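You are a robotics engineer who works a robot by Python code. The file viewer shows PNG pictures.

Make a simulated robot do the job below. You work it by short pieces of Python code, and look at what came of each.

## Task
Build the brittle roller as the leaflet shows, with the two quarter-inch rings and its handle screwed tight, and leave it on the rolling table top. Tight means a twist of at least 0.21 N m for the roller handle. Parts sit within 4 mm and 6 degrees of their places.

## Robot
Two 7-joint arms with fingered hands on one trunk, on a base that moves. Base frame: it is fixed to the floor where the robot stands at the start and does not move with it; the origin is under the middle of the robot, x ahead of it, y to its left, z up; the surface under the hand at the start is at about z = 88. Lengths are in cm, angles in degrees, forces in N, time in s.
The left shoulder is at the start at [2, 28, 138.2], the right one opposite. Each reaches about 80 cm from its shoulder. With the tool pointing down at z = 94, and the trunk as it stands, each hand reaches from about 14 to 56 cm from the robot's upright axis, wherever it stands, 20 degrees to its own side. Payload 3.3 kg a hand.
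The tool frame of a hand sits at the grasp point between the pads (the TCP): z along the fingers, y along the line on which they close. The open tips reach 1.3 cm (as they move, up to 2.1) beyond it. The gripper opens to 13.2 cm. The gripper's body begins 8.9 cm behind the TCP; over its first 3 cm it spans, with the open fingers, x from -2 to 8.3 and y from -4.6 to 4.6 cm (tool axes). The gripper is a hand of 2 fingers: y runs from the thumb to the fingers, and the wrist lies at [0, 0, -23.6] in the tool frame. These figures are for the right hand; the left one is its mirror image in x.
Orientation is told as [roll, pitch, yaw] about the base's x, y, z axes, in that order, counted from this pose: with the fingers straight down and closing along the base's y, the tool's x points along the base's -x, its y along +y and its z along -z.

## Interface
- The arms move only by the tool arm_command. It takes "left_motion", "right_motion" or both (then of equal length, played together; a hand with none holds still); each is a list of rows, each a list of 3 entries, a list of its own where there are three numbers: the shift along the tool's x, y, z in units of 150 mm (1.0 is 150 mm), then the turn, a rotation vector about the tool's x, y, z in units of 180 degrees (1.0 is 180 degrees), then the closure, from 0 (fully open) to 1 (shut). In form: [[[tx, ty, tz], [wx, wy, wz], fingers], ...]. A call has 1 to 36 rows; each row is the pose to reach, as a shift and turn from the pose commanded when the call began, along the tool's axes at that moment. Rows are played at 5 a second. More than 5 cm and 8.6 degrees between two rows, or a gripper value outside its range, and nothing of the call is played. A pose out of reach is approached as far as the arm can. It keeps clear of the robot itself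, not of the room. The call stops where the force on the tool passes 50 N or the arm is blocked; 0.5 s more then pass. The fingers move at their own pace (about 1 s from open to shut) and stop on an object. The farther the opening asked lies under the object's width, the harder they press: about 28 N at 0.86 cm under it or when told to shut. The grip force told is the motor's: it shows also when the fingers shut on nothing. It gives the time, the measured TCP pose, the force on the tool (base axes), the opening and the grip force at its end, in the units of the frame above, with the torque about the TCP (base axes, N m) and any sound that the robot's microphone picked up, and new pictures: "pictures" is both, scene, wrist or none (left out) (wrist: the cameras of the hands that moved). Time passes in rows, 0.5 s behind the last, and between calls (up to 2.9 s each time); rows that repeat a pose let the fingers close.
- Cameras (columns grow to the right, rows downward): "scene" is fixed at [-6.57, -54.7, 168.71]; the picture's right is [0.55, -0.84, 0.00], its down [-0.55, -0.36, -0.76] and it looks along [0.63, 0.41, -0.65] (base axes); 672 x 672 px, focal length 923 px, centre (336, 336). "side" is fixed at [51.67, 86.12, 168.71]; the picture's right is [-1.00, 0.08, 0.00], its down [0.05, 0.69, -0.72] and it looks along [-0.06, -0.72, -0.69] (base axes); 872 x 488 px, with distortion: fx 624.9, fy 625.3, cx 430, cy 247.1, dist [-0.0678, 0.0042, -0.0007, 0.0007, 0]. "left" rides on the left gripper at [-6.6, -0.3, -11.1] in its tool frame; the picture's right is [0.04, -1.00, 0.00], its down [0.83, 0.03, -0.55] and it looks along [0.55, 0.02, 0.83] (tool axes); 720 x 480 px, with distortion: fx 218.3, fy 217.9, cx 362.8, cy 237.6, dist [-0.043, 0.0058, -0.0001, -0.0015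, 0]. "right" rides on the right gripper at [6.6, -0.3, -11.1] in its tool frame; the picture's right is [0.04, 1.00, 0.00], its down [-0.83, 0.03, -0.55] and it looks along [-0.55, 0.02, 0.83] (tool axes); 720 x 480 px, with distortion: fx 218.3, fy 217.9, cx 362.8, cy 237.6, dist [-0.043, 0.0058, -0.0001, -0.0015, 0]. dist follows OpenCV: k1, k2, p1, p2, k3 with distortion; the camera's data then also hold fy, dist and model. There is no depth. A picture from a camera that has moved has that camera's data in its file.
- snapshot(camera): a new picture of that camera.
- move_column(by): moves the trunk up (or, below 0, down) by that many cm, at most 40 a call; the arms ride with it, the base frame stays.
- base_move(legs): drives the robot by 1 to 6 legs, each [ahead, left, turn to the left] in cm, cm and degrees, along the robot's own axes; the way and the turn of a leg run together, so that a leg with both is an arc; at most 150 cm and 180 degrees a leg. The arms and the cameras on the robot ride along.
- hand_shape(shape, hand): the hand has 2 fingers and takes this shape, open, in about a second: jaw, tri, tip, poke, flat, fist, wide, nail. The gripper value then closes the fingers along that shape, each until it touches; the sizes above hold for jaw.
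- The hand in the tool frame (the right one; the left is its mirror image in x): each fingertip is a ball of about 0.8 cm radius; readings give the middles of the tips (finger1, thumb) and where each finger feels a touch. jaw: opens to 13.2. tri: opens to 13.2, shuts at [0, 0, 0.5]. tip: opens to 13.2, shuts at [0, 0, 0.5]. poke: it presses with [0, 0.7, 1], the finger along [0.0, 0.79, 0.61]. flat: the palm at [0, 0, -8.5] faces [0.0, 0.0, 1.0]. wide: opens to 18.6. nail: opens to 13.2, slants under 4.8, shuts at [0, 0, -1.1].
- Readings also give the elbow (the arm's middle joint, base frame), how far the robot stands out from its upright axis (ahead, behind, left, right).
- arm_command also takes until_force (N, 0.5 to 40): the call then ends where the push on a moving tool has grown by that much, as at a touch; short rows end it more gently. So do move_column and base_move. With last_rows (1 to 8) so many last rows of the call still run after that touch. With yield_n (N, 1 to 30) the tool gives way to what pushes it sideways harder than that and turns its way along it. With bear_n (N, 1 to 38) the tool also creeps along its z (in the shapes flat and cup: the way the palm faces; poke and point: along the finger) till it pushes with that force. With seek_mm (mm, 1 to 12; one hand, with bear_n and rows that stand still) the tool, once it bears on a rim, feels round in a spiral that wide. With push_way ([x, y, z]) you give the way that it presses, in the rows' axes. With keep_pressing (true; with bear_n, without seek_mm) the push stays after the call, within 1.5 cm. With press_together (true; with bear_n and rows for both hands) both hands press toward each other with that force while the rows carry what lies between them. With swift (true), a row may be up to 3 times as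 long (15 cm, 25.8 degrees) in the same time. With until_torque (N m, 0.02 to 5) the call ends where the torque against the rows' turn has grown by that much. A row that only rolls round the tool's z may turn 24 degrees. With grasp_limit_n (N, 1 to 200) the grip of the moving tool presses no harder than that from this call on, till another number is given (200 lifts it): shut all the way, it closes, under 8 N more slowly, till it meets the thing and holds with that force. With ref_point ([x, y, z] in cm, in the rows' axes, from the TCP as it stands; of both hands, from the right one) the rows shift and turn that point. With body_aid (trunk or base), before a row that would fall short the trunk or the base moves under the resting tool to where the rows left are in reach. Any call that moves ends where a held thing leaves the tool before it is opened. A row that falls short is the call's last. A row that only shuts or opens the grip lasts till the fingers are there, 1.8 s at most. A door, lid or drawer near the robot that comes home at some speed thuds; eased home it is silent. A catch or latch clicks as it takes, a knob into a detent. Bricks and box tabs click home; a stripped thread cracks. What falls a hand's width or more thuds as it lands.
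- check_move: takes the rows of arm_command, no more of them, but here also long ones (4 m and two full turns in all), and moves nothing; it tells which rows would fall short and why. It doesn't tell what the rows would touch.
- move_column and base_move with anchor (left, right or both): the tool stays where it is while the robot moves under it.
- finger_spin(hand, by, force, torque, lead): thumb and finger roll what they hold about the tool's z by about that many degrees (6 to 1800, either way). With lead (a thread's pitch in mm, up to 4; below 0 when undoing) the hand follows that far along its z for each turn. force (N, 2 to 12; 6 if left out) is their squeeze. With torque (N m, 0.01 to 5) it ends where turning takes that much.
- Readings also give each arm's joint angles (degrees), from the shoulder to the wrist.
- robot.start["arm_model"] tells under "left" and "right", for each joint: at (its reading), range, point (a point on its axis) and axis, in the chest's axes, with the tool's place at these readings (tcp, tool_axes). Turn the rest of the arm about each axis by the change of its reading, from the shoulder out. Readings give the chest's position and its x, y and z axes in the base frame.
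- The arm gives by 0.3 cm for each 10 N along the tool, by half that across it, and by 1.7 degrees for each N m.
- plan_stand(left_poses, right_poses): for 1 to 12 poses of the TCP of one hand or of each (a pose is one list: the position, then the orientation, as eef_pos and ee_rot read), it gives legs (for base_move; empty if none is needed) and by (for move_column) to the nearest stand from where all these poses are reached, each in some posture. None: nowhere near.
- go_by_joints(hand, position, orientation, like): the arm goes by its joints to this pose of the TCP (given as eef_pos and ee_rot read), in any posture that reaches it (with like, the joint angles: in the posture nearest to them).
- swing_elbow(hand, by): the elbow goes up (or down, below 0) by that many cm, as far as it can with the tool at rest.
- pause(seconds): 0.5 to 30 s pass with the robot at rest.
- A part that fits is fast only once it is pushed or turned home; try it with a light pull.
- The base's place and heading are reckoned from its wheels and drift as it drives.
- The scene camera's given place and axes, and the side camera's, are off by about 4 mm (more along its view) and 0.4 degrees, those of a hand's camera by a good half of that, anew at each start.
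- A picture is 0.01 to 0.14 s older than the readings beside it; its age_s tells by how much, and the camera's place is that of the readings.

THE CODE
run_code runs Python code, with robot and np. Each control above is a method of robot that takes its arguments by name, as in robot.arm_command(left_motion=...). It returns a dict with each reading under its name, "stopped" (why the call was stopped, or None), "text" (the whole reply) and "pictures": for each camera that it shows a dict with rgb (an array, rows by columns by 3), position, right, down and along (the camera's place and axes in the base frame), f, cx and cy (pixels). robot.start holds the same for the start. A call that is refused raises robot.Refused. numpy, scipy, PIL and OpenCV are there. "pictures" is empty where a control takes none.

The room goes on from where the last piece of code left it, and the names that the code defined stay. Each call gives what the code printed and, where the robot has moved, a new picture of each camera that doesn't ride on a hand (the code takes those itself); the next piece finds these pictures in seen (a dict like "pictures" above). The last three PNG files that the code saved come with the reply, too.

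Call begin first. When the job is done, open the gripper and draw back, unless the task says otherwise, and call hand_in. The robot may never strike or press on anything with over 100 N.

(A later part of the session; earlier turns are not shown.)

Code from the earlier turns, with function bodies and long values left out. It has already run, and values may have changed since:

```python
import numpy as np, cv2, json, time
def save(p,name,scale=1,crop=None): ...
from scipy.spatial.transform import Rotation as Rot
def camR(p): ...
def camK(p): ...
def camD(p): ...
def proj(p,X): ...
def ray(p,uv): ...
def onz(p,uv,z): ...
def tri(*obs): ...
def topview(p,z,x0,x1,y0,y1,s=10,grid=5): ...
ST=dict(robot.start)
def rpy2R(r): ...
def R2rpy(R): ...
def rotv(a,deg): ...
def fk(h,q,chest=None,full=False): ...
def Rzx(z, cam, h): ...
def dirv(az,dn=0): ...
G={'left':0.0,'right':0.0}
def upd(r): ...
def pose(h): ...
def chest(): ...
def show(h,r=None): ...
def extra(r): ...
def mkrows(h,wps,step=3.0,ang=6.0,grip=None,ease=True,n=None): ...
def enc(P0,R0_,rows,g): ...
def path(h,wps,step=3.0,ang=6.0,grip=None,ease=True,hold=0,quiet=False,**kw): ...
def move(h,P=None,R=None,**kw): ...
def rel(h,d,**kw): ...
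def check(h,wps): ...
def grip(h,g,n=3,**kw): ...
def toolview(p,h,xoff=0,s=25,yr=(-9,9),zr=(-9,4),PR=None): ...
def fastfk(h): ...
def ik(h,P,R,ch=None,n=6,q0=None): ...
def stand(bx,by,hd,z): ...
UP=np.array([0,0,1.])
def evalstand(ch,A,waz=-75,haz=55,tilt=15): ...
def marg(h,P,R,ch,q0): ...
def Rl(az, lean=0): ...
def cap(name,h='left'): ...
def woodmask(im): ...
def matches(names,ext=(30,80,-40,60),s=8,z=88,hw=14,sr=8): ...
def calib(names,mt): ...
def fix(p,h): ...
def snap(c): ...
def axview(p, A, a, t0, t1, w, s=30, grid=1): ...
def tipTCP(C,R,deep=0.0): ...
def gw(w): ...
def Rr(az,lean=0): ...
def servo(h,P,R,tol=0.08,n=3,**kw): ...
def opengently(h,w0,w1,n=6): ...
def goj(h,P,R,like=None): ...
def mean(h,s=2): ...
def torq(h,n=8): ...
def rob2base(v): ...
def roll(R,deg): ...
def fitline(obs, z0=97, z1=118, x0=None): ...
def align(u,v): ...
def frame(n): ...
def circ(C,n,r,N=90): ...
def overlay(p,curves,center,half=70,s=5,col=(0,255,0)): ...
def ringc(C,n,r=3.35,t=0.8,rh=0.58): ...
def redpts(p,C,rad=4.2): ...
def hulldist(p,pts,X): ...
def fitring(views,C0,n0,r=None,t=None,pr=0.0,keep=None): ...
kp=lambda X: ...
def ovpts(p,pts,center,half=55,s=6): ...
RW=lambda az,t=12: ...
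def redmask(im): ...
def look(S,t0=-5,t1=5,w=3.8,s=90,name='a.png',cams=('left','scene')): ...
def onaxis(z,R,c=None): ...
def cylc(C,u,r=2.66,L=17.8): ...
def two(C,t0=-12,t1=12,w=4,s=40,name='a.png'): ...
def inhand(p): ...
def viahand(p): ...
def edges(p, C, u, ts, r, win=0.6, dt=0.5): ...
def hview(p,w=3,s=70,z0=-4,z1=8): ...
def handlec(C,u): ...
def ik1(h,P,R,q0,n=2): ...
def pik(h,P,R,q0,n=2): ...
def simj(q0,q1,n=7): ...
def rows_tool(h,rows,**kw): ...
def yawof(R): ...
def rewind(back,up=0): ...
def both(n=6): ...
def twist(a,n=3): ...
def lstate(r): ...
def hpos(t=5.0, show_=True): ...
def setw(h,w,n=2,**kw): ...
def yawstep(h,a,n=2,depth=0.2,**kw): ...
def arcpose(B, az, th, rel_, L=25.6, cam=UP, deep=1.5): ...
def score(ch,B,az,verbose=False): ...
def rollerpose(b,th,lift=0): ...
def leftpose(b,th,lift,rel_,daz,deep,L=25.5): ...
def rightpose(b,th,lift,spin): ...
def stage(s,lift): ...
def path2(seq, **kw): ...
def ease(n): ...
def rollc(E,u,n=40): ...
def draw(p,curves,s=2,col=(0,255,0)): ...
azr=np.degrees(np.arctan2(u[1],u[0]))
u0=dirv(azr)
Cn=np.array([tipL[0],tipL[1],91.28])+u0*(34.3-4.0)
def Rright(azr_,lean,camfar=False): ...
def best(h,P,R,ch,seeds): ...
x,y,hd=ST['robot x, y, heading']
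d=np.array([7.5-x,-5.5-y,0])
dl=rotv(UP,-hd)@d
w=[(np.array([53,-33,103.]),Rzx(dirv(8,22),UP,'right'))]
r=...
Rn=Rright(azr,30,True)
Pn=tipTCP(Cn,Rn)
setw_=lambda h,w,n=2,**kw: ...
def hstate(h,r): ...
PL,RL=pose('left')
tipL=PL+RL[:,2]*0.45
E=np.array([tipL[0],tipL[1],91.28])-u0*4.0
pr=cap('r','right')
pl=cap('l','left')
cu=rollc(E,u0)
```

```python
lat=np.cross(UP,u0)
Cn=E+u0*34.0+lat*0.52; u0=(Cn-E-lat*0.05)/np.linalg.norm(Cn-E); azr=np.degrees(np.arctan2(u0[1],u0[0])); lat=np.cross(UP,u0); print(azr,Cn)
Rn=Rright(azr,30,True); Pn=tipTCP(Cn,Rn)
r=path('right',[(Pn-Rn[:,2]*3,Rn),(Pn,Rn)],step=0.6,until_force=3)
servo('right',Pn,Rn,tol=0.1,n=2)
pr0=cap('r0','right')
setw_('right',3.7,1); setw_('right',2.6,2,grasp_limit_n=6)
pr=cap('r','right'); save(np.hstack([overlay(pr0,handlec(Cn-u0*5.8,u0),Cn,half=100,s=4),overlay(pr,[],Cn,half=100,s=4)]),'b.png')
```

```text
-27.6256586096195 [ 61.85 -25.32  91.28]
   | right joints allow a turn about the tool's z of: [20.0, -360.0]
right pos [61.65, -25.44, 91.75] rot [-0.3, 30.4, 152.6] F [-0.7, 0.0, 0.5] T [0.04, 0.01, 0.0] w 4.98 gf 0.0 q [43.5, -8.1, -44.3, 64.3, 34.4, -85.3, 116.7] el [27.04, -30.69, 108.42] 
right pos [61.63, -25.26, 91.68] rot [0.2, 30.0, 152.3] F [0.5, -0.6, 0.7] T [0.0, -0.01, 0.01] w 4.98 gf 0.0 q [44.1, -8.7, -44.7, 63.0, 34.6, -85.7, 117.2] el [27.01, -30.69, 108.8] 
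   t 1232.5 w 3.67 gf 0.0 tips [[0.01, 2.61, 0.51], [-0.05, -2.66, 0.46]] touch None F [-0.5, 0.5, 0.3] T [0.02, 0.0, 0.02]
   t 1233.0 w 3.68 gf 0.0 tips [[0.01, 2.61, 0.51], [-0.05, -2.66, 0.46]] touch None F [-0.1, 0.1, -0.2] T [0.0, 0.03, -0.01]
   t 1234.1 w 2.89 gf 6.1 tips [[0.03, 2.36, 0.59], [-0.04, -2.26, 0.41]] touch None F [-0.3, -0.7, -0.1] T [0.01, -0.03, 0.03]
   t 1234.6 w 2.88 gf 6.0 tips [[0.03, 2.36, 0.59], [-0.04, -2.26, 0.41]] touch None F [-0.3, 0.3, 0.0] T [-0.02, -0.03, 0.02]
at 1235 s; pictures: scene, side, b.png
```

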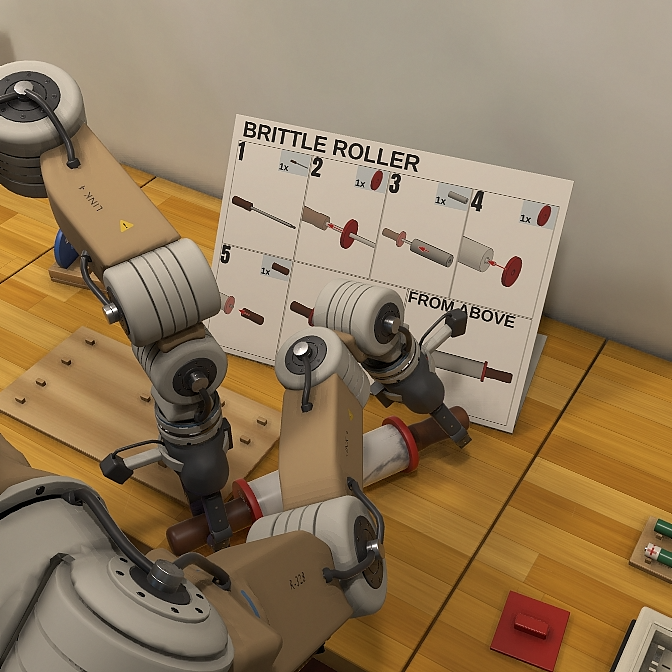

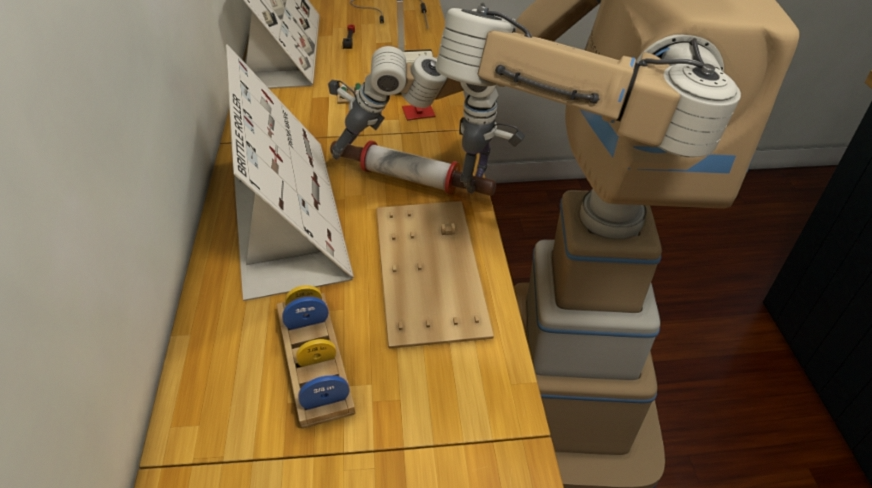

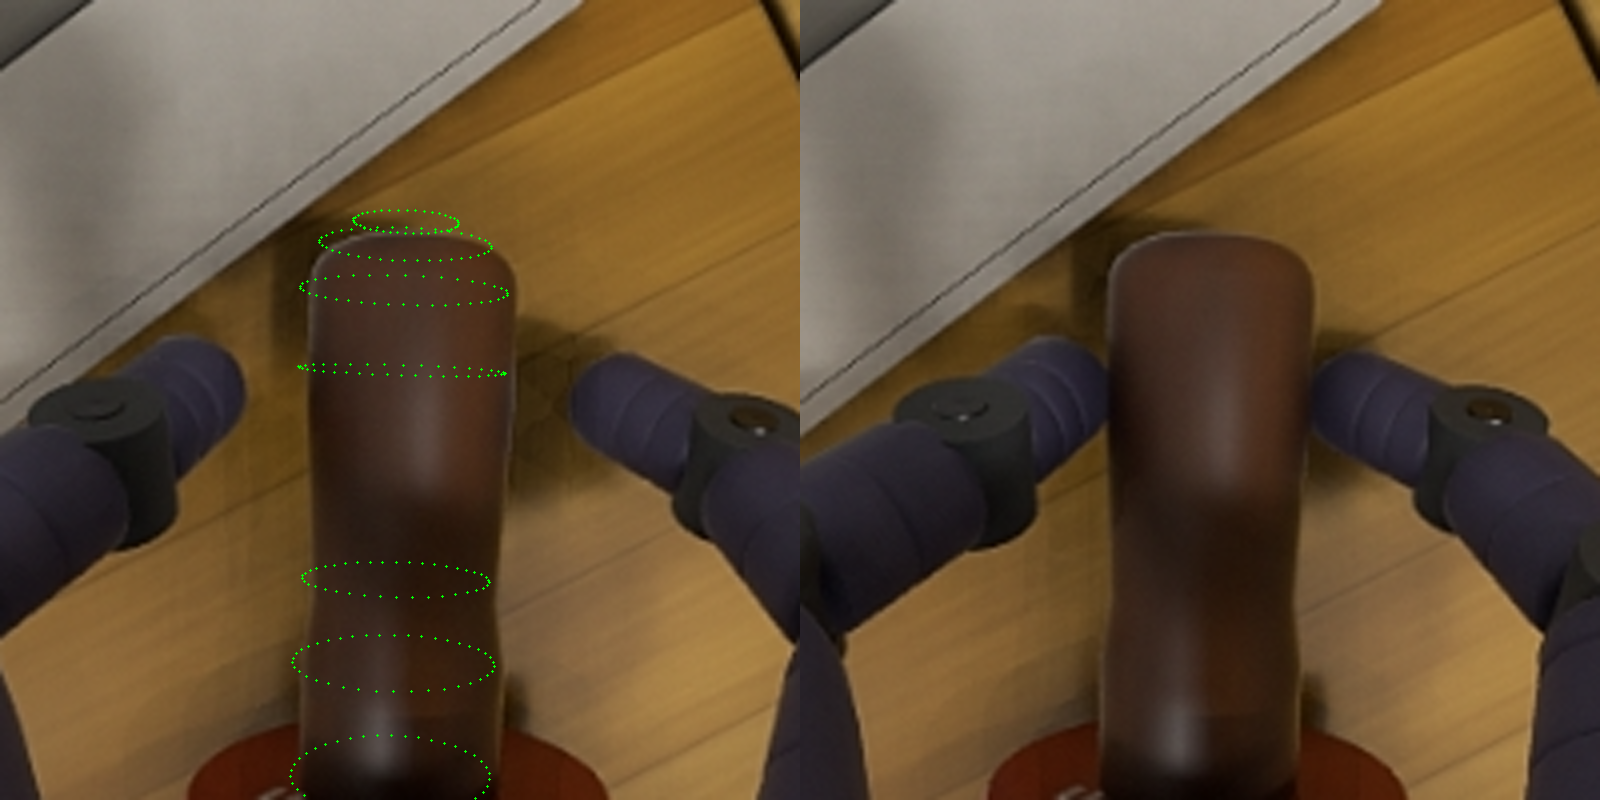

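```python
setw_('right',4.4,1)
Cn=Cn-lat*0.1
def Rtw(tw): return rotv(u0,tw)@Rright(azr,30,True)
r=check('right',[(tipTCP(Cn,Rtw(t_)),Rtw(t_)) for t_ in (8,16,8,0,-8,-16)])
tw=14; move('right',tipTCP(Cn,Rtw(tw)),Rtw(tw),step=0.3,ang=3)
servo('right',tipTCP(Cn,Rtw(tw)),Rtw(tw),tol=0.08,n=2)
def axtorque(r,h,C,mean=False):
    P=np.array(r[h+'_eef_pos']); F=np.array(r.get(h+'_mean force',r[h+'_contact_force']) if mean else r[h+'_contact_force']); T=np.array(r[h+'_ft_torque'])
    return float((T+np.cross((P-C)/100,F))@u0)
CLf=E+u0*4
def axread(n=3):
    a=[];b=[];F=[]
    for i in range(n):
        r=upd(robot.pause(seconds=0.5)); a.append(axtorque(r,'right',Cn,True)); b.append(axtorque(r,'left',CLf,True)); F.append(r['right_mean force'])
    print('  TR',np.round(a,2),'TL',np.round(b,2),'FR',np.mean(F,0).round(1),'w',r['right_grip_width'],'gf',r['right_grasp_force'],'tips',[t[1:] for t in r['right_fingertips']],r.get('right_touch'))
    return np.mean(a)
axread()
setw_('right',3.6,1); setw_('right',2.4,2,grasp_limit_n=200)
axread()
```

```text
t 1235.6 w 4.35 gf 0.0 tips [[-0.02, 3.04, 0.49], [0.0, -2.97, 0.47]] touch None F [-0.7, -0.6, 0.4] T [0.02, -0.01, -0.01]
   t 1236.1 w 4.35 gf 0.1 tips [[-0.02, 3.04, 0.49], [0.0, -2.97, 0.47]] touch None F [-0.1, 0.6, -0.5] T [-0.02, 0.01, -0.03]
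6 every row is in reach
right fingertips at the last pose, as now bent (base frame): [[60.4, -27.8, 92.1], [63.1, -22.7, 90.5]]
   | right joints allow a turn about the tool's z of: [0.0, -360.0]
right pos [61.59, -25.35, 91.83] rot [-15.8, 29.1, 144.5] F [0.2, 0.0, 0.4] T [-0.02, -0.03, -0.02] w 4.35 gf 0.0 q [33.4, -8.6, -29.5, 77.0, 31.3, -78.7, 112.1] el [23.86, -30.33, 105.29] 
right pos [61.56, -25.4, 91.58] rot [-15.9, 28.9, 144.6] F [-0.5, -0.9, 0.3] T [0.01, -0.03, 0.01] w 4.35 gf 0.0 q [33.3, -8.7, -29.1, 76.9, 31.1, -78.5, 111.9] el [23.63, -30.5, 105.44] 
  TR [-0.04 -0.01 -0.01] TL [-0.02  0.01  0.04] FR [ 0.2 -0.1 -0.1] w 4.35 gf 0.0 tips [[3.04, 0.49], [-2.97, 0.47]] None
   t 1241.6 w 3.71 gf 0.1 tips [[0.05, 2.57, 0.46], [0.1, -2.73, 0.45]] touch None F [0.1, -0.1, 0.4] T [-0.02, 0.01, 0.01]
   t 1242.2 w 3.66 gf 0.0 tips [[0.05, 2.57, 0.46], [0.1, -2.73, 0.45]] touch None F [0.2, -0.1, -0.4] T [-0.01, 0.01, -0.01]
   t 1243.7 w 2.93 gf 18.2 tips [[-0.03, 2.22, 0.58], [-0.02, -2.31, 0.42]] touch None F [-0.5, 0.3, 0.5] T [-0.03, -0.02, 0.01]
   t 1244.2 w 2.96 gf 17.6 tips [[-0.03, 2.22, 0.58], [-0.02, -2.31, 0.42]] touch None F [0.7, 0.9, 1.7] T [-0.03, -0.01, 0.0]
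  TR [-0.01 -0.    0.  ] TL [0.03 0.02 0.02] FR [ 0.5 -0.2  2.6] w 3.0 gf 18.5 tips [[2.22, 0.58], [-2.31, 0.42]] None
at 1246 s; pictures: scene, side
```

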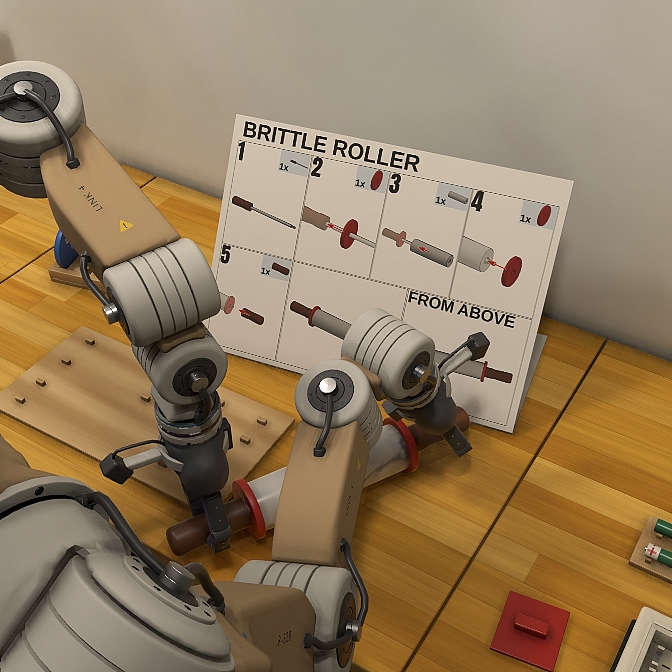

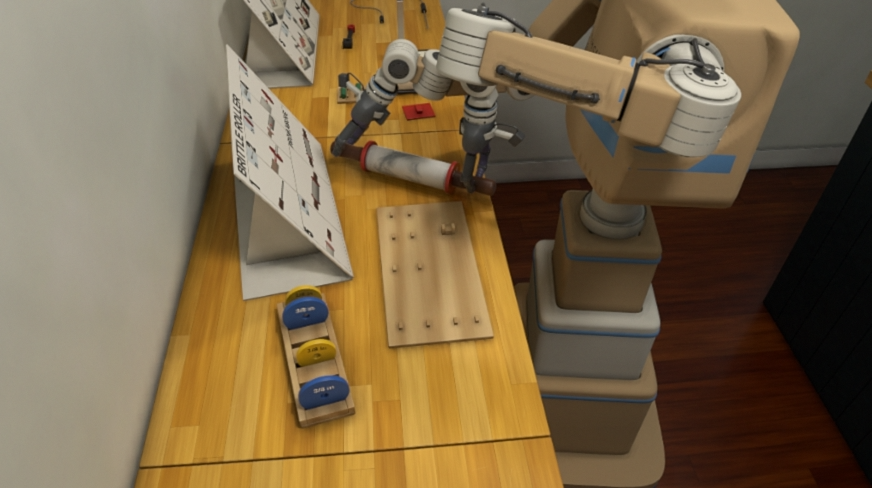

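```python
def twstep(a,dz=0.0,n=2,**kw):
    P,R=pose('right'); ax=R.T@u0; dn=R.T@np.array([0,0,dz])
    rr=[[[float(x) for x in dn*(k/n)/15],[float(x) for x in ax*(a*k/n)/180],float(G['right'])] for k in range(1,n+1)]
    r=upd(robot.arm_command(right_motion=rr,ref_point=[0,0,0.48],**kw))
    print('step',a,'dz',round(dz,2),'T',round(axtorque(r,'right',Cn),2),'TL',round(axtorque(r,'left',CLf),2),'F',r['right_contact_force'],'gf',r['right_grasp_force'],r['stopped'] or '')
    for l in r['text'].split('\n'):
        if not any(l.startswith(k) for k in ['time_s','left','right','trunk travel','robot x','stands out','chest ']) and l.strip(): print('   |',l)
    return r
twstep(0,-0.1); axread(2)
for k in range(5):
    fz=ST['right_mean force'][2]
    twstep(-4,float(np.clip(-(fz-0.5)/40,-0.12,0.12))); t_=axread(2)
    if ST['right_grasp_force']<10 or t_>0.27: break
pr=cap('r','right'); save(overlay(pr,[],Cn,half=130,s=3),'b.png')
```

```text
step 0 dz -0.1 T -0.02 TL 0.02 F [1.0, 0.3, 3.8] gf 18.5 
  TR [-0.03  0.  ] TL [0.03 0.05] FR [-0.1 -0.8  4. ] w 3.0 gf 18.4 tips [[2.22, 0.58], [-2.31, 0.42]] None
step -4 dz -0.09 T 0.08 TL -0.0 F [-0.8, -0.7, 7.9] gf 19.6 
  TR [0.03 0.04] TL [ 0.06 -0.01] FR [-1.  -1.2  7.9] w 3.03 gf 19.4 tips [[2.22, 0.58], [-2.29, 0.37]] None
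step -4 dz -0.12 T 0.04 TL -0.01 F [-1.2, -0.8, 8.2] gf 18.8 
  TR [-0.02 -0.02] TL [0.   0.04] FR [-0.7 -0.5  6.4] w 3.0 gf 19.2 tips [[2.3, 0.52], [-2.18, 0.4]] None
step -4 dz -0.12 T 0.05 TL 0.05 F [0.7, 0.6, 5.4] gf 18.9 
  TR [ 0.05 -0.  ] TL [0.01 0.07] FR [1.5 0.5 4.7] w 3.02 gf 19.4 tips [[2.17, 0.56], [-2.18, 0.4]] None
step -4 dz -0.09 T 0.02 TL -0.01 F [1.4, 1.1, 2.8] gf 19.4 
  TR [-0.03 -0.05] TL [0.08 0.08] FR [0.1 0.  1.4] w 2.98 gf 19.0 tips [[2.18, 0.52], [-2.18, 0.4]] None
step -4 dz -0.01 T 0.04 TL -0.03 F [-0.3, 0.2, -0.4] gf 19.5 
  TR [0.03 0.01] TL [0.   0.02] FR [-0.4 -0.2 -0.3] w 3.01 gf 18.9 tips [[2.18, 0.52], [-2.16, 0.43]] None
at 1256 s; pictures: scene, side, b.png
```

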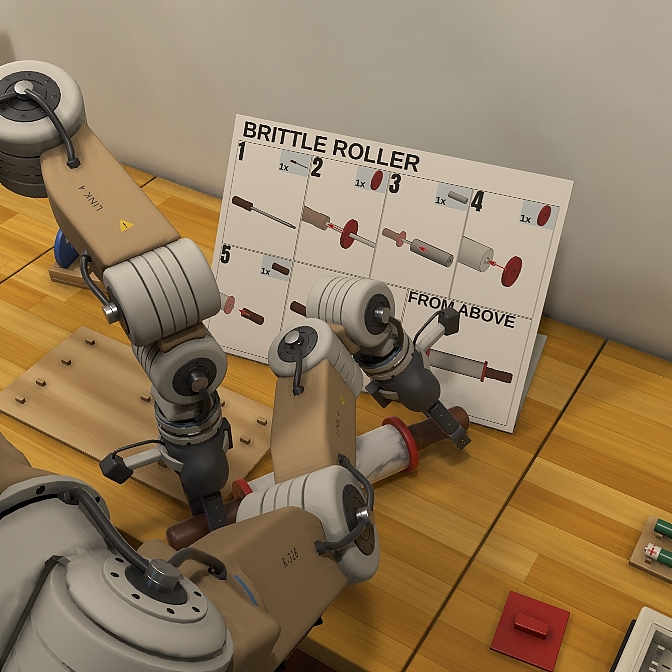

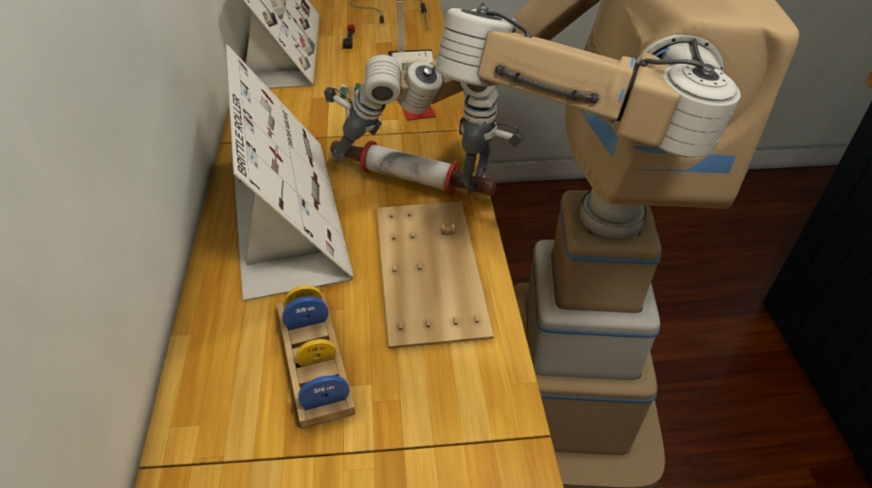

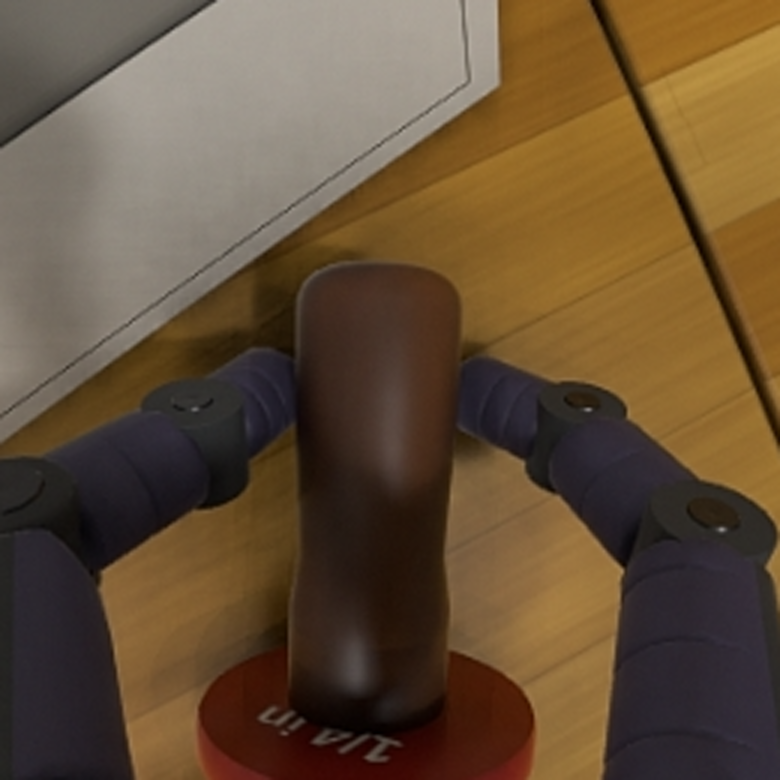

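```python
def curtw():
    R=pose('right')[1]; rv=Rot.from_matrix(R@Rright(azr,30,True).T).as_rotvec(); return np.degrees(rv@u0)
print(curtw(),pose('right')[0], tipTCP(Cn,pose('right')[1]))
zc=pose('right')[0][2]+pose('right')[1][2,2]*0.48; print('tip z',zc)
def regrip(tw,w,zt):
    setw_('right',4.3,2)
    C_=np.array([Cn[0],Cn[1],zt]); move('right',tipTCP(C_,Rtw(tw)),Rtw(tw),step=0.3,ang=4,quiet=True); servo('right',tipTCP(C_,Rtw(tw)),Rtw(tw),tol=0.08,n=2)
    setw_('right',3.6,1); setw_('right',w,2,grasp_limit_n=200)
def sweep(total,per,**kw):
    P,R=pose('right'); ax=R.T@u0; n=int(abs(total/per)); t0=curtw()
    rr=[[[0,0,0],[float(x) for x in ax*(total*k/n)/180],float(G['right'])] for k in range(1,n+1)]
    r=upd(robot.arm_command(right_motion=rr,ref_point=[0,0,0.48],**kw))
    print('turned %.1f'%(curtw()-t0),'T',round(axtorque(r,'right',Cn),2),'TL',round(axtorque(r,'left',CLf),2),'F',r['right_contact_force'],'gf',r['right_grasp_force'],r['stopped'] or 'no stop'); extra(r)
    return r
regrip(16,2.3,91.15); axread(2)
sweep(-30,3,until_torque=0.12); axread(3)
```

```text
-5.9264898955298895 [ 61.58 -25.32  90.9 ] [ 61.6  -25.25  91.71]
tip z 90.48435134006176
   t 1257.2 w 4.33 gf 0.1 tips [[-0.02, 2.89, 0.46], [-0.03, -3.0, 0.52]] touch None F [-0.9, -0.3, 0.8] T [0.01, -0.03, -0.01]
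   t 1257.7 w 4.33 gf 0.1 tips [[-0.02, 2.89, 0.46], [-0.03, -3.0, 0.52]] touch None F [-0.8, 0.6, -1.1] T [0.04, 0.0, 0.03]
right pos [61.44, -25.31, 91.59] rot [-17.8, 28.5, 143.2] F [-0.7, 0.6, 0.9] T [-0.06, -0.01, 0.0] w 4.33 gf 0.0 q [32.0, -9.7, -26.9, 77.9, 31.9, -77.4, 110.0] el [23.36, -30.22, 105.27] 
   t 1261.6 w 3.41 gf 0.1 tips [[0.03, 2.39, 0.46], [0.02, -2.5, 0.49]] touch None F [-0.4, 0.3, 0.2] T [-0.04, 0.02, -0.01]
   t 1262.1 w 3.52 gf 0.0 tips [[0.01, 2.59, 0.5], [-0.01, -2.76, 0.5]] touch None F [0.2, 0.3, -0.4] T [-0.01, 0.05, 0.01]
   t 1263.6 w 2.79 gf 16.3 tips [[-0.01, 2.26, 0.51], [-0.03, -2.17, 0.48]] touch None F [1.3, 1.7, -0.8] T [0.02, -0.02, -0.01]
   t 1264.1 w 2.79 gf 16.4 tips [[-0.01, 2.26, 0.51], [-0.03, -2.17, 0.48]] touch None F [1.1, 1.4, -0.5] T [0.05, -0.03, 0.01]
  TR [0.04 0.05] TL [0.08 0.03] FR [0.9 1.2 0.1] w 2.79 gf 16.3 tips [[2.26, 0.51], [-2.17, 0.48]] None
turned -22.5 T 0.03 TL 0.03 F [0.1, 0.3, -0.2] gf 17.2 stopped in row 9 (right hand): the torque grew by the amount asked; the commanded pose is now the measured one
   | right joints allow a turn about the tool's z of: [40.0, -360.0]
   | stopped in row 9 (right hand): the torque grew by the amount asked; the commanded pose is now the measured one
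  TR [ 0.01 -0.03 -0.  ] TL [0.01 0.02 0.03] FR [ 0.  -0.4 -0.1] w 2.82 gf 17.1 tips [[2.37, 0.56], [-2.09, 0.4]] None
at 1270 s; pictures: scene, side
```

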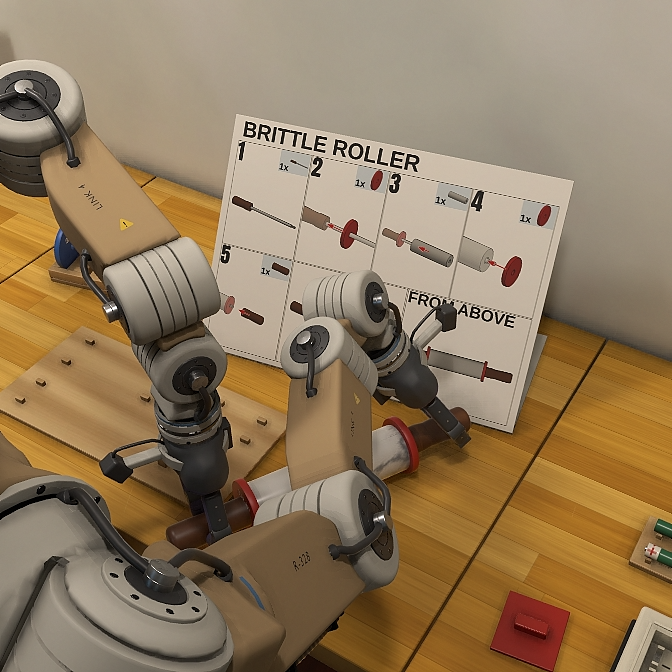

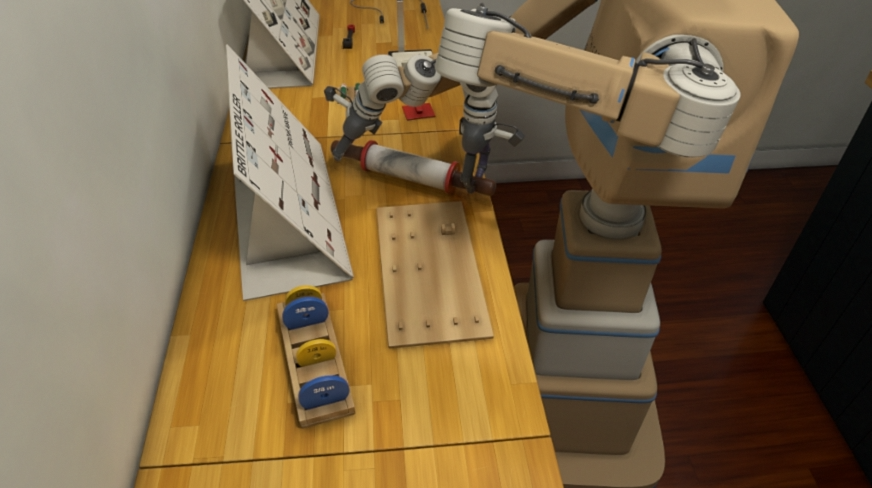

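```python
def axial(d,n=4):
    P,R=pose('right'); v=R.T@u0*d
    rr=[[[float(x) for x in v*(k/n)/15],[0,0,0],float(G['right'])] for k in range(1,n+1)]
    r=upd(robot.arm_command(right_motion=rr)); f0=np.array(r['right_contact_force'])@u0
    out=[]
    for k in range(3):
        r=upd(robot.pause(seconds=0.5)); out.append(np.array(r['right_mean force'])@u0)
    print('d',d,'f',round(f0,1),np.round(out,1),'Fz',r['right_mean force'][2],'L',round(np.array(r['left_mean force'])@u0,1),'along',round((pose('right')[0]-Cn)@u0,2),'z',pose('right')[0][2],'w',r['right_grip_width'],'gf',r['right_grasp_force'],[t[1] for t in r['right_fingertips']])
regrip(0,2.3,91.28); axread(2)
pr=cap('r','right')
for d in (0.2,0.2,0.2,-0.3,-0.3,-0.3,-0.2,0.3): axial(d)
pr1=cap('r1','right'); save(np.hstack([overlay(pr,[],Cn,half=100,s=4),overlay(pr1,[],Cn,half=100,s=4)]),'b.png')
```

```text
t 1271.0 w 4.32 gf 0.2 tips [[-0.06, 2.93, 0.47], [0.05, -3.02, 0.34]] touch None F [-0.5, -0.3, -0.6] T [0.0, 0.01, 0.02]
   t 1271.5 w 4.33 gf 0.1 tips [[-0.06, 2.93, 0.47], [-0.01, -3.08, 0.42]] touch None F [-0.6, 0.8, 0.2] T [0.0, 0.01, 0.01]
right pos [61.6, -25.31, 91.77] rot [-0.2, 30.0, 152.2] F [0.4, -0.2, 0.6] T [-0.01, 0.02, 0.04] w 4.33 gf 0.1 q [43.8, -5.9, -43.6, 66.4, 19.6, -87.0, 130.5] el [27.19, -31.89, 108.32] 
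   t 1273.8 w 3.59 gf 0.1 tips [[-0.07, 2.42, 0.5], [-0.06, -2.6, 0.48]] touch None F [0.8, 0.2, -0.6] T [-0.03, -0.01, 0.0]
   t 1274.3 w 3.66 gf 0.1 tips [[0.01, 2.59, 0.5], [-0.06, -2.6, 0.48]] touch None F [-0.1, -0.2, -0.3] T [0.01, 0.01, 0.0]
   t 1275.6 w 2.73 gf 6.2 tips [[-0.01, 2.36, 0.47], [0.05, -2.21, 0.52]] touch None F [0.3, 1.5, 0.5] T [0.01, -0.03, -0.02]
   t 1276.1 w 2.85 gf 16.1 tips [[-0.06, 2.32, 0.45], [0.05, -2.21, 0.52]] touch None F [0.8, 0.4, -0.1] T [0.03, -0.03, 0.03]
  TR [0.03 0.02] TL [0.07 0.06] FR [0.8 0.9 0. ] w 2.85 gf 16.6 tips [[2.32, 0.45], [-2.21, 0.52]] None
d 0.2 f -2.0 [-2.4 -2.2 -1.3] Fz 0.29 L 0.7 along -0.17 z 91.72 w 2.83 gf 16.7 [2.32, -2.21]
d 0.2 f -4.6 [-4.5 -3.  -2.5] Fz 0.03 L 2.2 along 0.26 z 91.72 w 2.85 gf 17.1 [2.35, -2.02]
d 0.2 f -6.0 [-4.8 -3.9 -3. ] Fz -0.15 L 2.5 along 0.44 z 91.68 w 2.86 gf 17.6 [2.35, -2.02]
d -0.3 f 5.0 [3.9 3.  2.1] Fz 0.82 L -1.8 along 0.08 z 91.61 w 2.84 gf 16.6 [2.35, -2.02]
d -0.3 f 7.1 [5.7 4.1 3.2] Fz 0.13 L -3.3 along -0.18 z 91.79 w 2.84 gf 16.4 [2.35, -2.02]
d -0.3 f 6.1 [4.8 3.6 2.8] Fz 0.69 L -3.3 along -0.4 z 91.71 w 2.84 gf 17.1 [2.35, -2.02]
d -0.2 f 6.1 [5.2 3.6 2.9] Fz -0.45 L -3.5 along -0.64 z 91.82 w 2.84 gf 17.3 [2.35, -2.02]
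d 0.3 f -1.7 [-1.5 -1.2 -0.9] Fz 0.4 L -0.7 along -0.67 z 91.83 w 2.84 gf 17.1 [2.35, -2.02]
at 1297 s; pictures: scene, side, b.png
```

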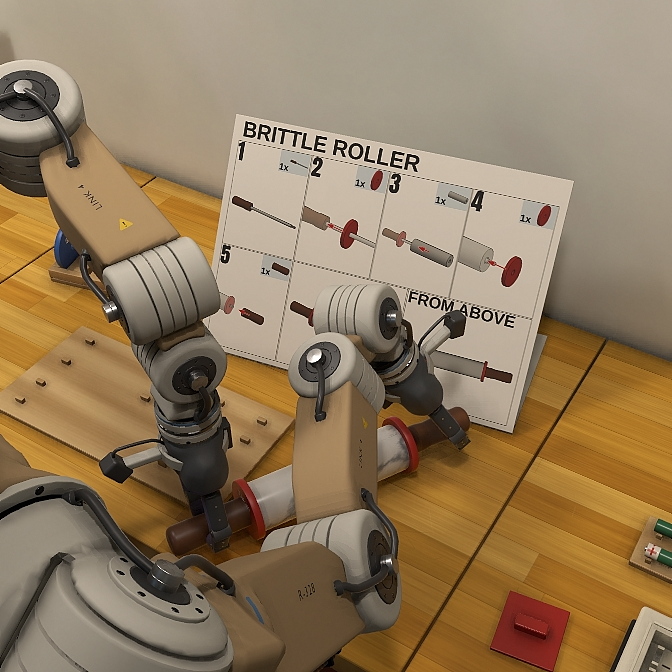

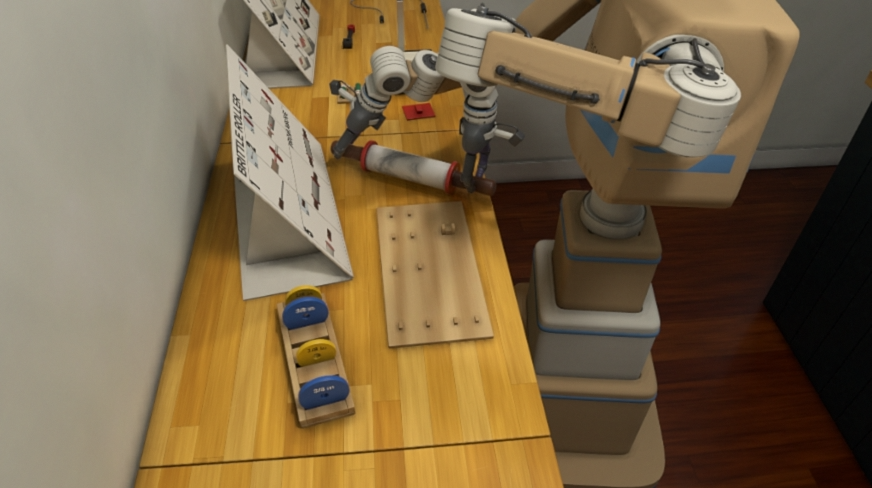

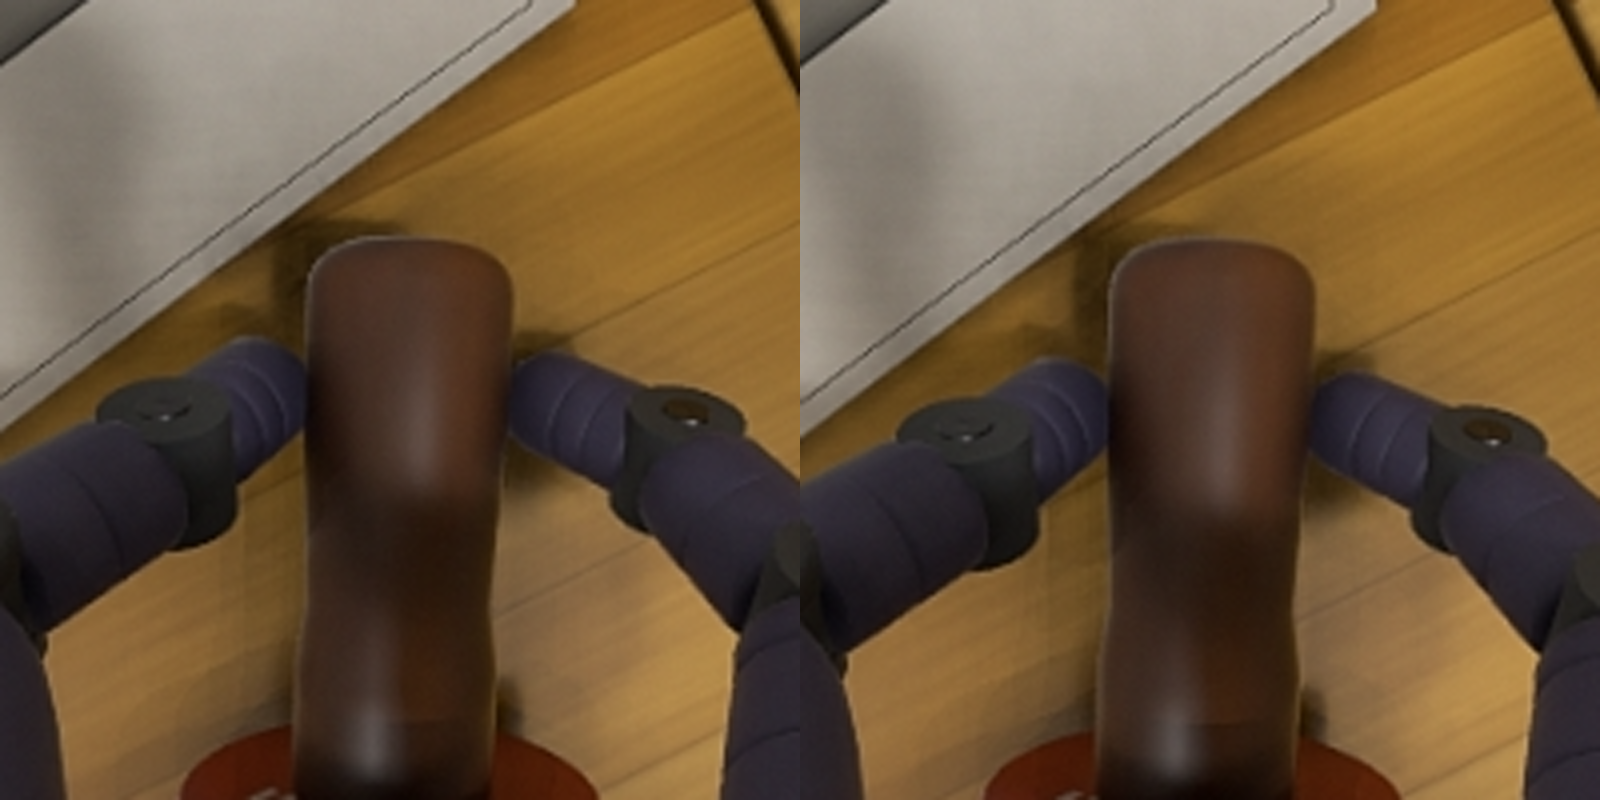

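```python
r=robot.pause(seconds=0.5)
print(r['text'])
```

```text
time_s: 1297.5
left_eef_pos: [35.18, -11.43, 92.15]
left_ee_rot: [0.0, 0.4, 151.1]
left_contact_force: [-0.3, 0.3, -4.3]
left_mean force: [-0.66, 0.35, -4.62]
left_ft_torque: [0.0, -0.06, 0.02]
left_grip_width: 2.69
left_grasp_force: 28.2
left_shape: jaw
left_fingertips: [[0.1, 1.93, 0.37], [-0.06, -2.14, 0.36]]
left_touch: [[0.01, 1.54, 0.51], [-0.04, -1.54, 0.56]]
left_joint angles: [96.3, -16.4, -109.3, 91.2, -69.0, 4.5, 87.4]
left_elbow: [39.16, 7.11, 129.43]
right_eef_pos: [61.25, -25.04, 91.83]
right_ee_rot: [-0.4, 30.0, 152.2]
right_contact_force: [0.2, 0.4, -0.1]
right_mean force: [-0.55, 0.01, 0.21]
right_ft_torque: [0.04, -0.01, 0.01]
right_grip_width: 2.84
right_grasp_force: 17.8
right_shape: jaw
right_fingertips: [[0.06, 2.35, 0.44], [-0.04, -2.02, 0.4]]
right_joint angles: [43.6, -5.8, -44.1, 66.9, 20.2, -87.3, 130.4]
right_elbow: [27.06, -31.76, 108.01]
trunk travel left (down, up): [-56.1, 20.0]
robot x, y, heading: [7.96, -5.39, -8.7]
stands out: [58.5, 28.6, 34.4, 33.9]
chest position: [8.13, -5.63, 127.75]
chest axes: [[0.9885, -0.1503, -0.013], [0.1504, 0.9886, 0.0005], [0.0128, -0.0025, 0.9999]]
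at 1298 s; pictures: scene, side
```

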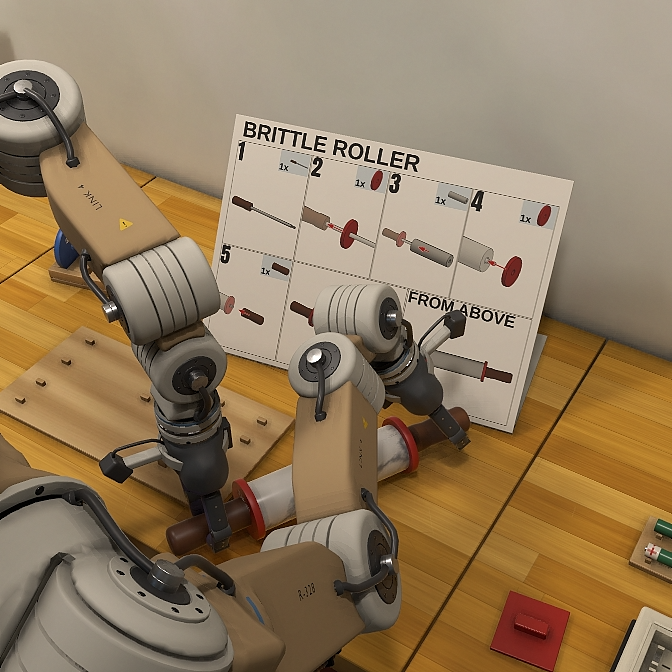

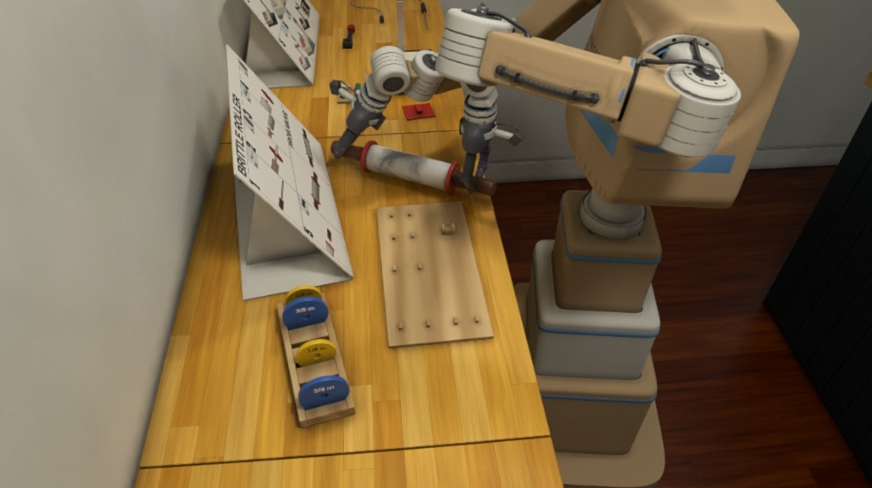

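```python
print(curtw(), Cn, u0, CLf)
regrip(16,2.15,91.35)
T0=[]
for i in range(6):
    r=upd(robot.pause(seconds=0.5)); T0.append((axtorque(r,'right',Cn),axtorque(r,'left',CLf)))
print('baseline',np.mean(T0,0).round(3),np.std(T0,0).round(3), r['right_grasp_force'], r['right_fingertips'], r['right_mean force'])
```

```text
0.3464021726323358 [ 61.8  -25.41  91.28] [ 0.89 -0.46  0.  ] [ 35.24 -11.45  91.28]
   t 1298.8 w 4.28 gf 0.0 tips [[-0.06, 2.91, 0.46], [0.06, -3.0, 0.46]] touch None F [-0.4, -0.6, -0.2] T [0.01, 0.01, 0.0]
   t 1299.3 w 4.28 gf 0.1 tips [[-0.06, 2.91, 0.46], [0.06, -3.0, 0.46]] touch None F [-0.9, -0.5, -0.3] T [0.02, 0.01, 0.01]
right pos [61.5, -25.47, 91.76] rot [-18.5, 28.9, 143.3] F [0.1, -0.2, -0.3] T [-0.01, 0.01, -0.01] w 4.31 gf 0.0 q [31.9, -6.0, -27.1, 80.4, 17.0, -78.8, 124.5] el [23.09, -31.72, 104.68] 
   t 1302.5 w 3.72 gf 0.3 tips [[0.04, 2.52, 0.51], [0.01, -2.67, 0.43]] touch None F [0.9, -0.3, 1.0] T [0.01, 0.0, -0.02]
   t 1303.0 w 3.67 gf 0.1 tips [[-0.05, 2.58, 0.44], [0.04, -2.71, 0.35]] touch None F [0.4, -0.4, 1.1] T [0.0, 0.0, -0.01]
   t 1304.5 w 2.81 gf 22.3 tips [[-0.06, 2.23, 0.48], [-0.01, -2.18, 0.42]] touch None F [0.9, -0.9, 0.8] T [-0.04, 0.03, 0.0]
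   t 1305.0 w 2.86 gf 22.9 tips [[-0.06, 2.23, 0.48], [-0.01, -2.18, 0.42]] touch None F [0.6, 0.1, 2.7] T [-0.05, 0.05, 0.01]
baseline [0.03 0.01] [0.04 0.01] 23.1 [[-0.06, 2.23, 0.48], [0.04, -2.0, 0.4]] [-0.59, -1.87, 8.68]
at 1308 s; pictures: scene, side
```

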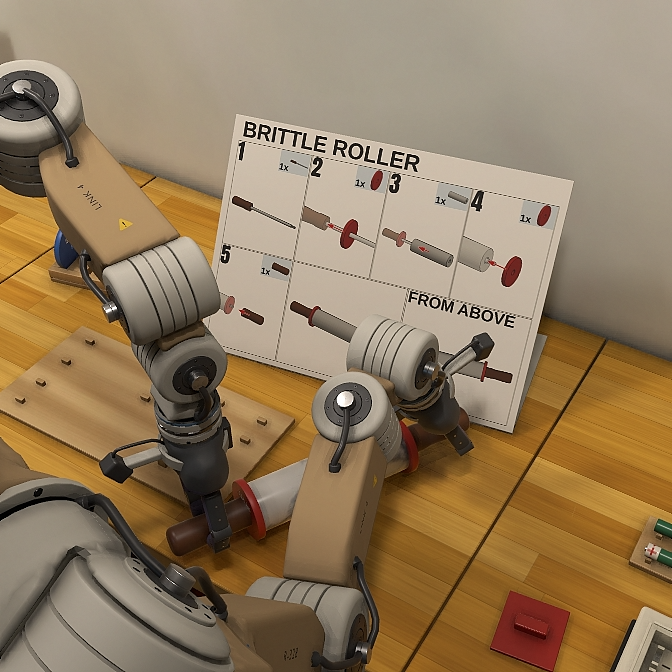

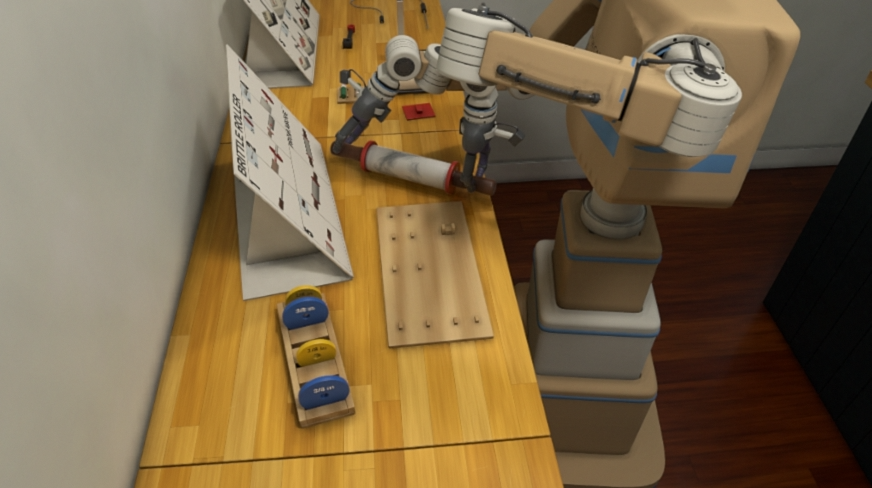

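```python
regrip(16,2.15,91.12)
r=upd(robot.pause(seconds=0.5)); print('base',round(axtorque(r,'right',Cn),2),round(axtorque(r,'left',CLf),2),r['right_contact_force'])
if np.linalg.norm(r['right_contact_force'])<6:
    r=sweep(-30,6,until_torque=0.22)
    for i in range(4):
        r=upd(robot.pause(seconds=0.5)); print(round(axtorque(r,'right',Cn),2),round(axtorque(r,'left',CLf),2),r['right_contact_force'],r['right_grip_width'],r.get('right_touch'))
```

```text
t 1310.1 w 4.36 gf 0.1 tips [[0.02, 3.06, 0.47], [0.01, -2.94, 0.46]] touch None F [-0.4, 1.0, -0.2] T [0.0, -0.02, 0.03]
   t 1310.6 w 4.36 gf 0.1 tips [[0.02, 3.06, 0.47], [0.01, -2.94, 0.46]] touch None F [-0.6, -1.0, 0.5] T [-0.02, 0.01, -0.01]
right pos [61.42, -25.4, 91.72] rot [-18.2, 28.6, 143.4] F [-0.2, 0.1, -0.3] T [0.02, 0.0, -0.02] w 4.36 gf 0.1 q [31.8, -6.2, -26.9, 80.1, 17.3, -78.7, 124.1] el [23.0, -31.63, 104.71] 
   t 1313.6 w 3.5 gf 0.1 tips [[0.01, 2.47, 0.45], [-0.01, -2.57, 0.47]] touch None F [0.0, -0.8, -0.8] T [0.02, 0.0, 0.01]
   t 1314.1 w 3.53 gf 0.0 tips [[0.01, 2.61, 0.63], [-0.01, -2.57, 0.47]] touch None F [-0.1, 0.1, 0.4] T [0.0, 0.0, -0.03]
   t 1315.4 w 2.86 gf 23.5 tips [[0.03, 2.28, 0.49], [-0.04, -2.25, 0.38]] touch None F [0.7, 1.5, 0.2] T [0.06, -0.02, -0.01]
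   t 1315.9 w 2.79 gf 22.8 tips [[0.03, 2.28, 0.49], [-0.04, -2.25, 0.38]] touch None F [0.2, 1.6, -0.6] T [0.05, -0.04, -0.01]
base 0.13 -0.04 [1.3, 1.5, -0.5]
turned -29.9 T 0.16 TL -0.13 F [-0.2, 0.6, 3.6] gf 23.1 no stop
   | right joints allow a turn about the tool's z of: [0.0, -190.0]
0.1 -0.06 [-1.1, -0.8, 1.7] 2.86 None
0.05 -0.02 [-0.1, -0.2, 1.9] 2.85 None
0.03 -0.03 [-1.2, -0.7, 2.4] 2.85 None
0.02 -0.02 [0.0, -1.0, 2.9] 2.85 None
at 1320 s; pictures: scene, side
```

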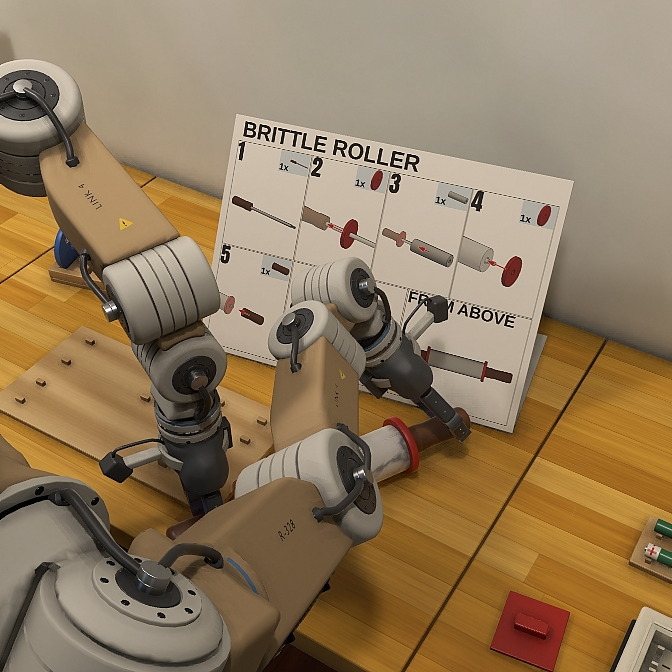

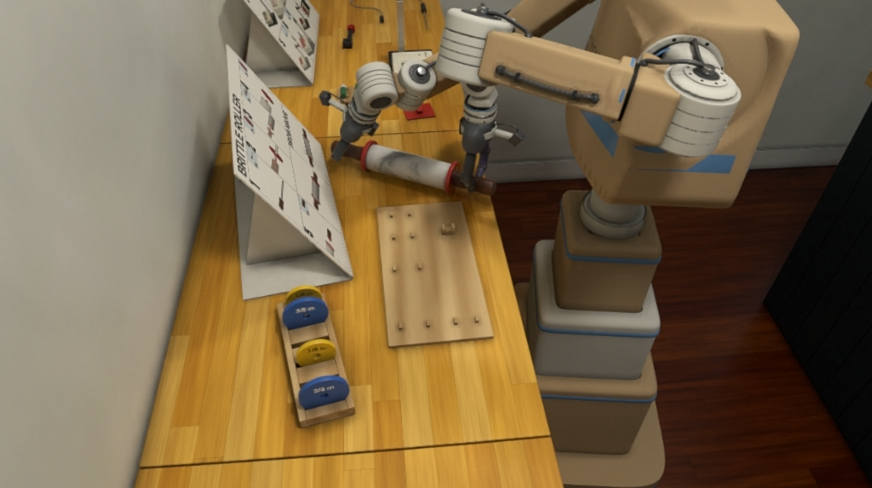

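```python
setw_('right',4.3,2)
C_=np.array([Cn[0],Cn[1],91.2])
for tw in (20,26,32):
    print(tw); check('right',[(tipTCP(C_,Rtw(t)),Rtw(t)) for t in np.linspace(-10,tw,5)])
```

```text
   t 1321.4 w 4.32 gf 0.1 tips [[0.0, 2.85, 0.5], [-0.09, -2.96, 0.55]] touch None F [0.6, 1.2, -0.1] T [-0.01, -0.02, -0.02]
   t 1321.9 w 4.35 gf 0.0 tips [[0.0, 2.85, 0.5], [-0.09, -2.96, 0.55]] touch None F [0.3, 0.4, 0.4] T [0.03, -0.01, -0.06]
20
5 every row is in reach
right fingertips at the last pose, as now bent (base frame): [[60.5, -27.9, 90.1], [63.1, -22.9, 92.2]]
26
5 every row is in reach
right fingertips at the last pose, as now bent (base frame): [[60.6, -27.8, 89.9], [63.0, -23.1, 92.5]]
32
5 every row is in reach
right fingertips at the last pose, as now bent (base frame): [[60.6, -27.6, 89.6], [62.9, -23.2, 92.7]]
at 1322 s; pictures: scene, side
```

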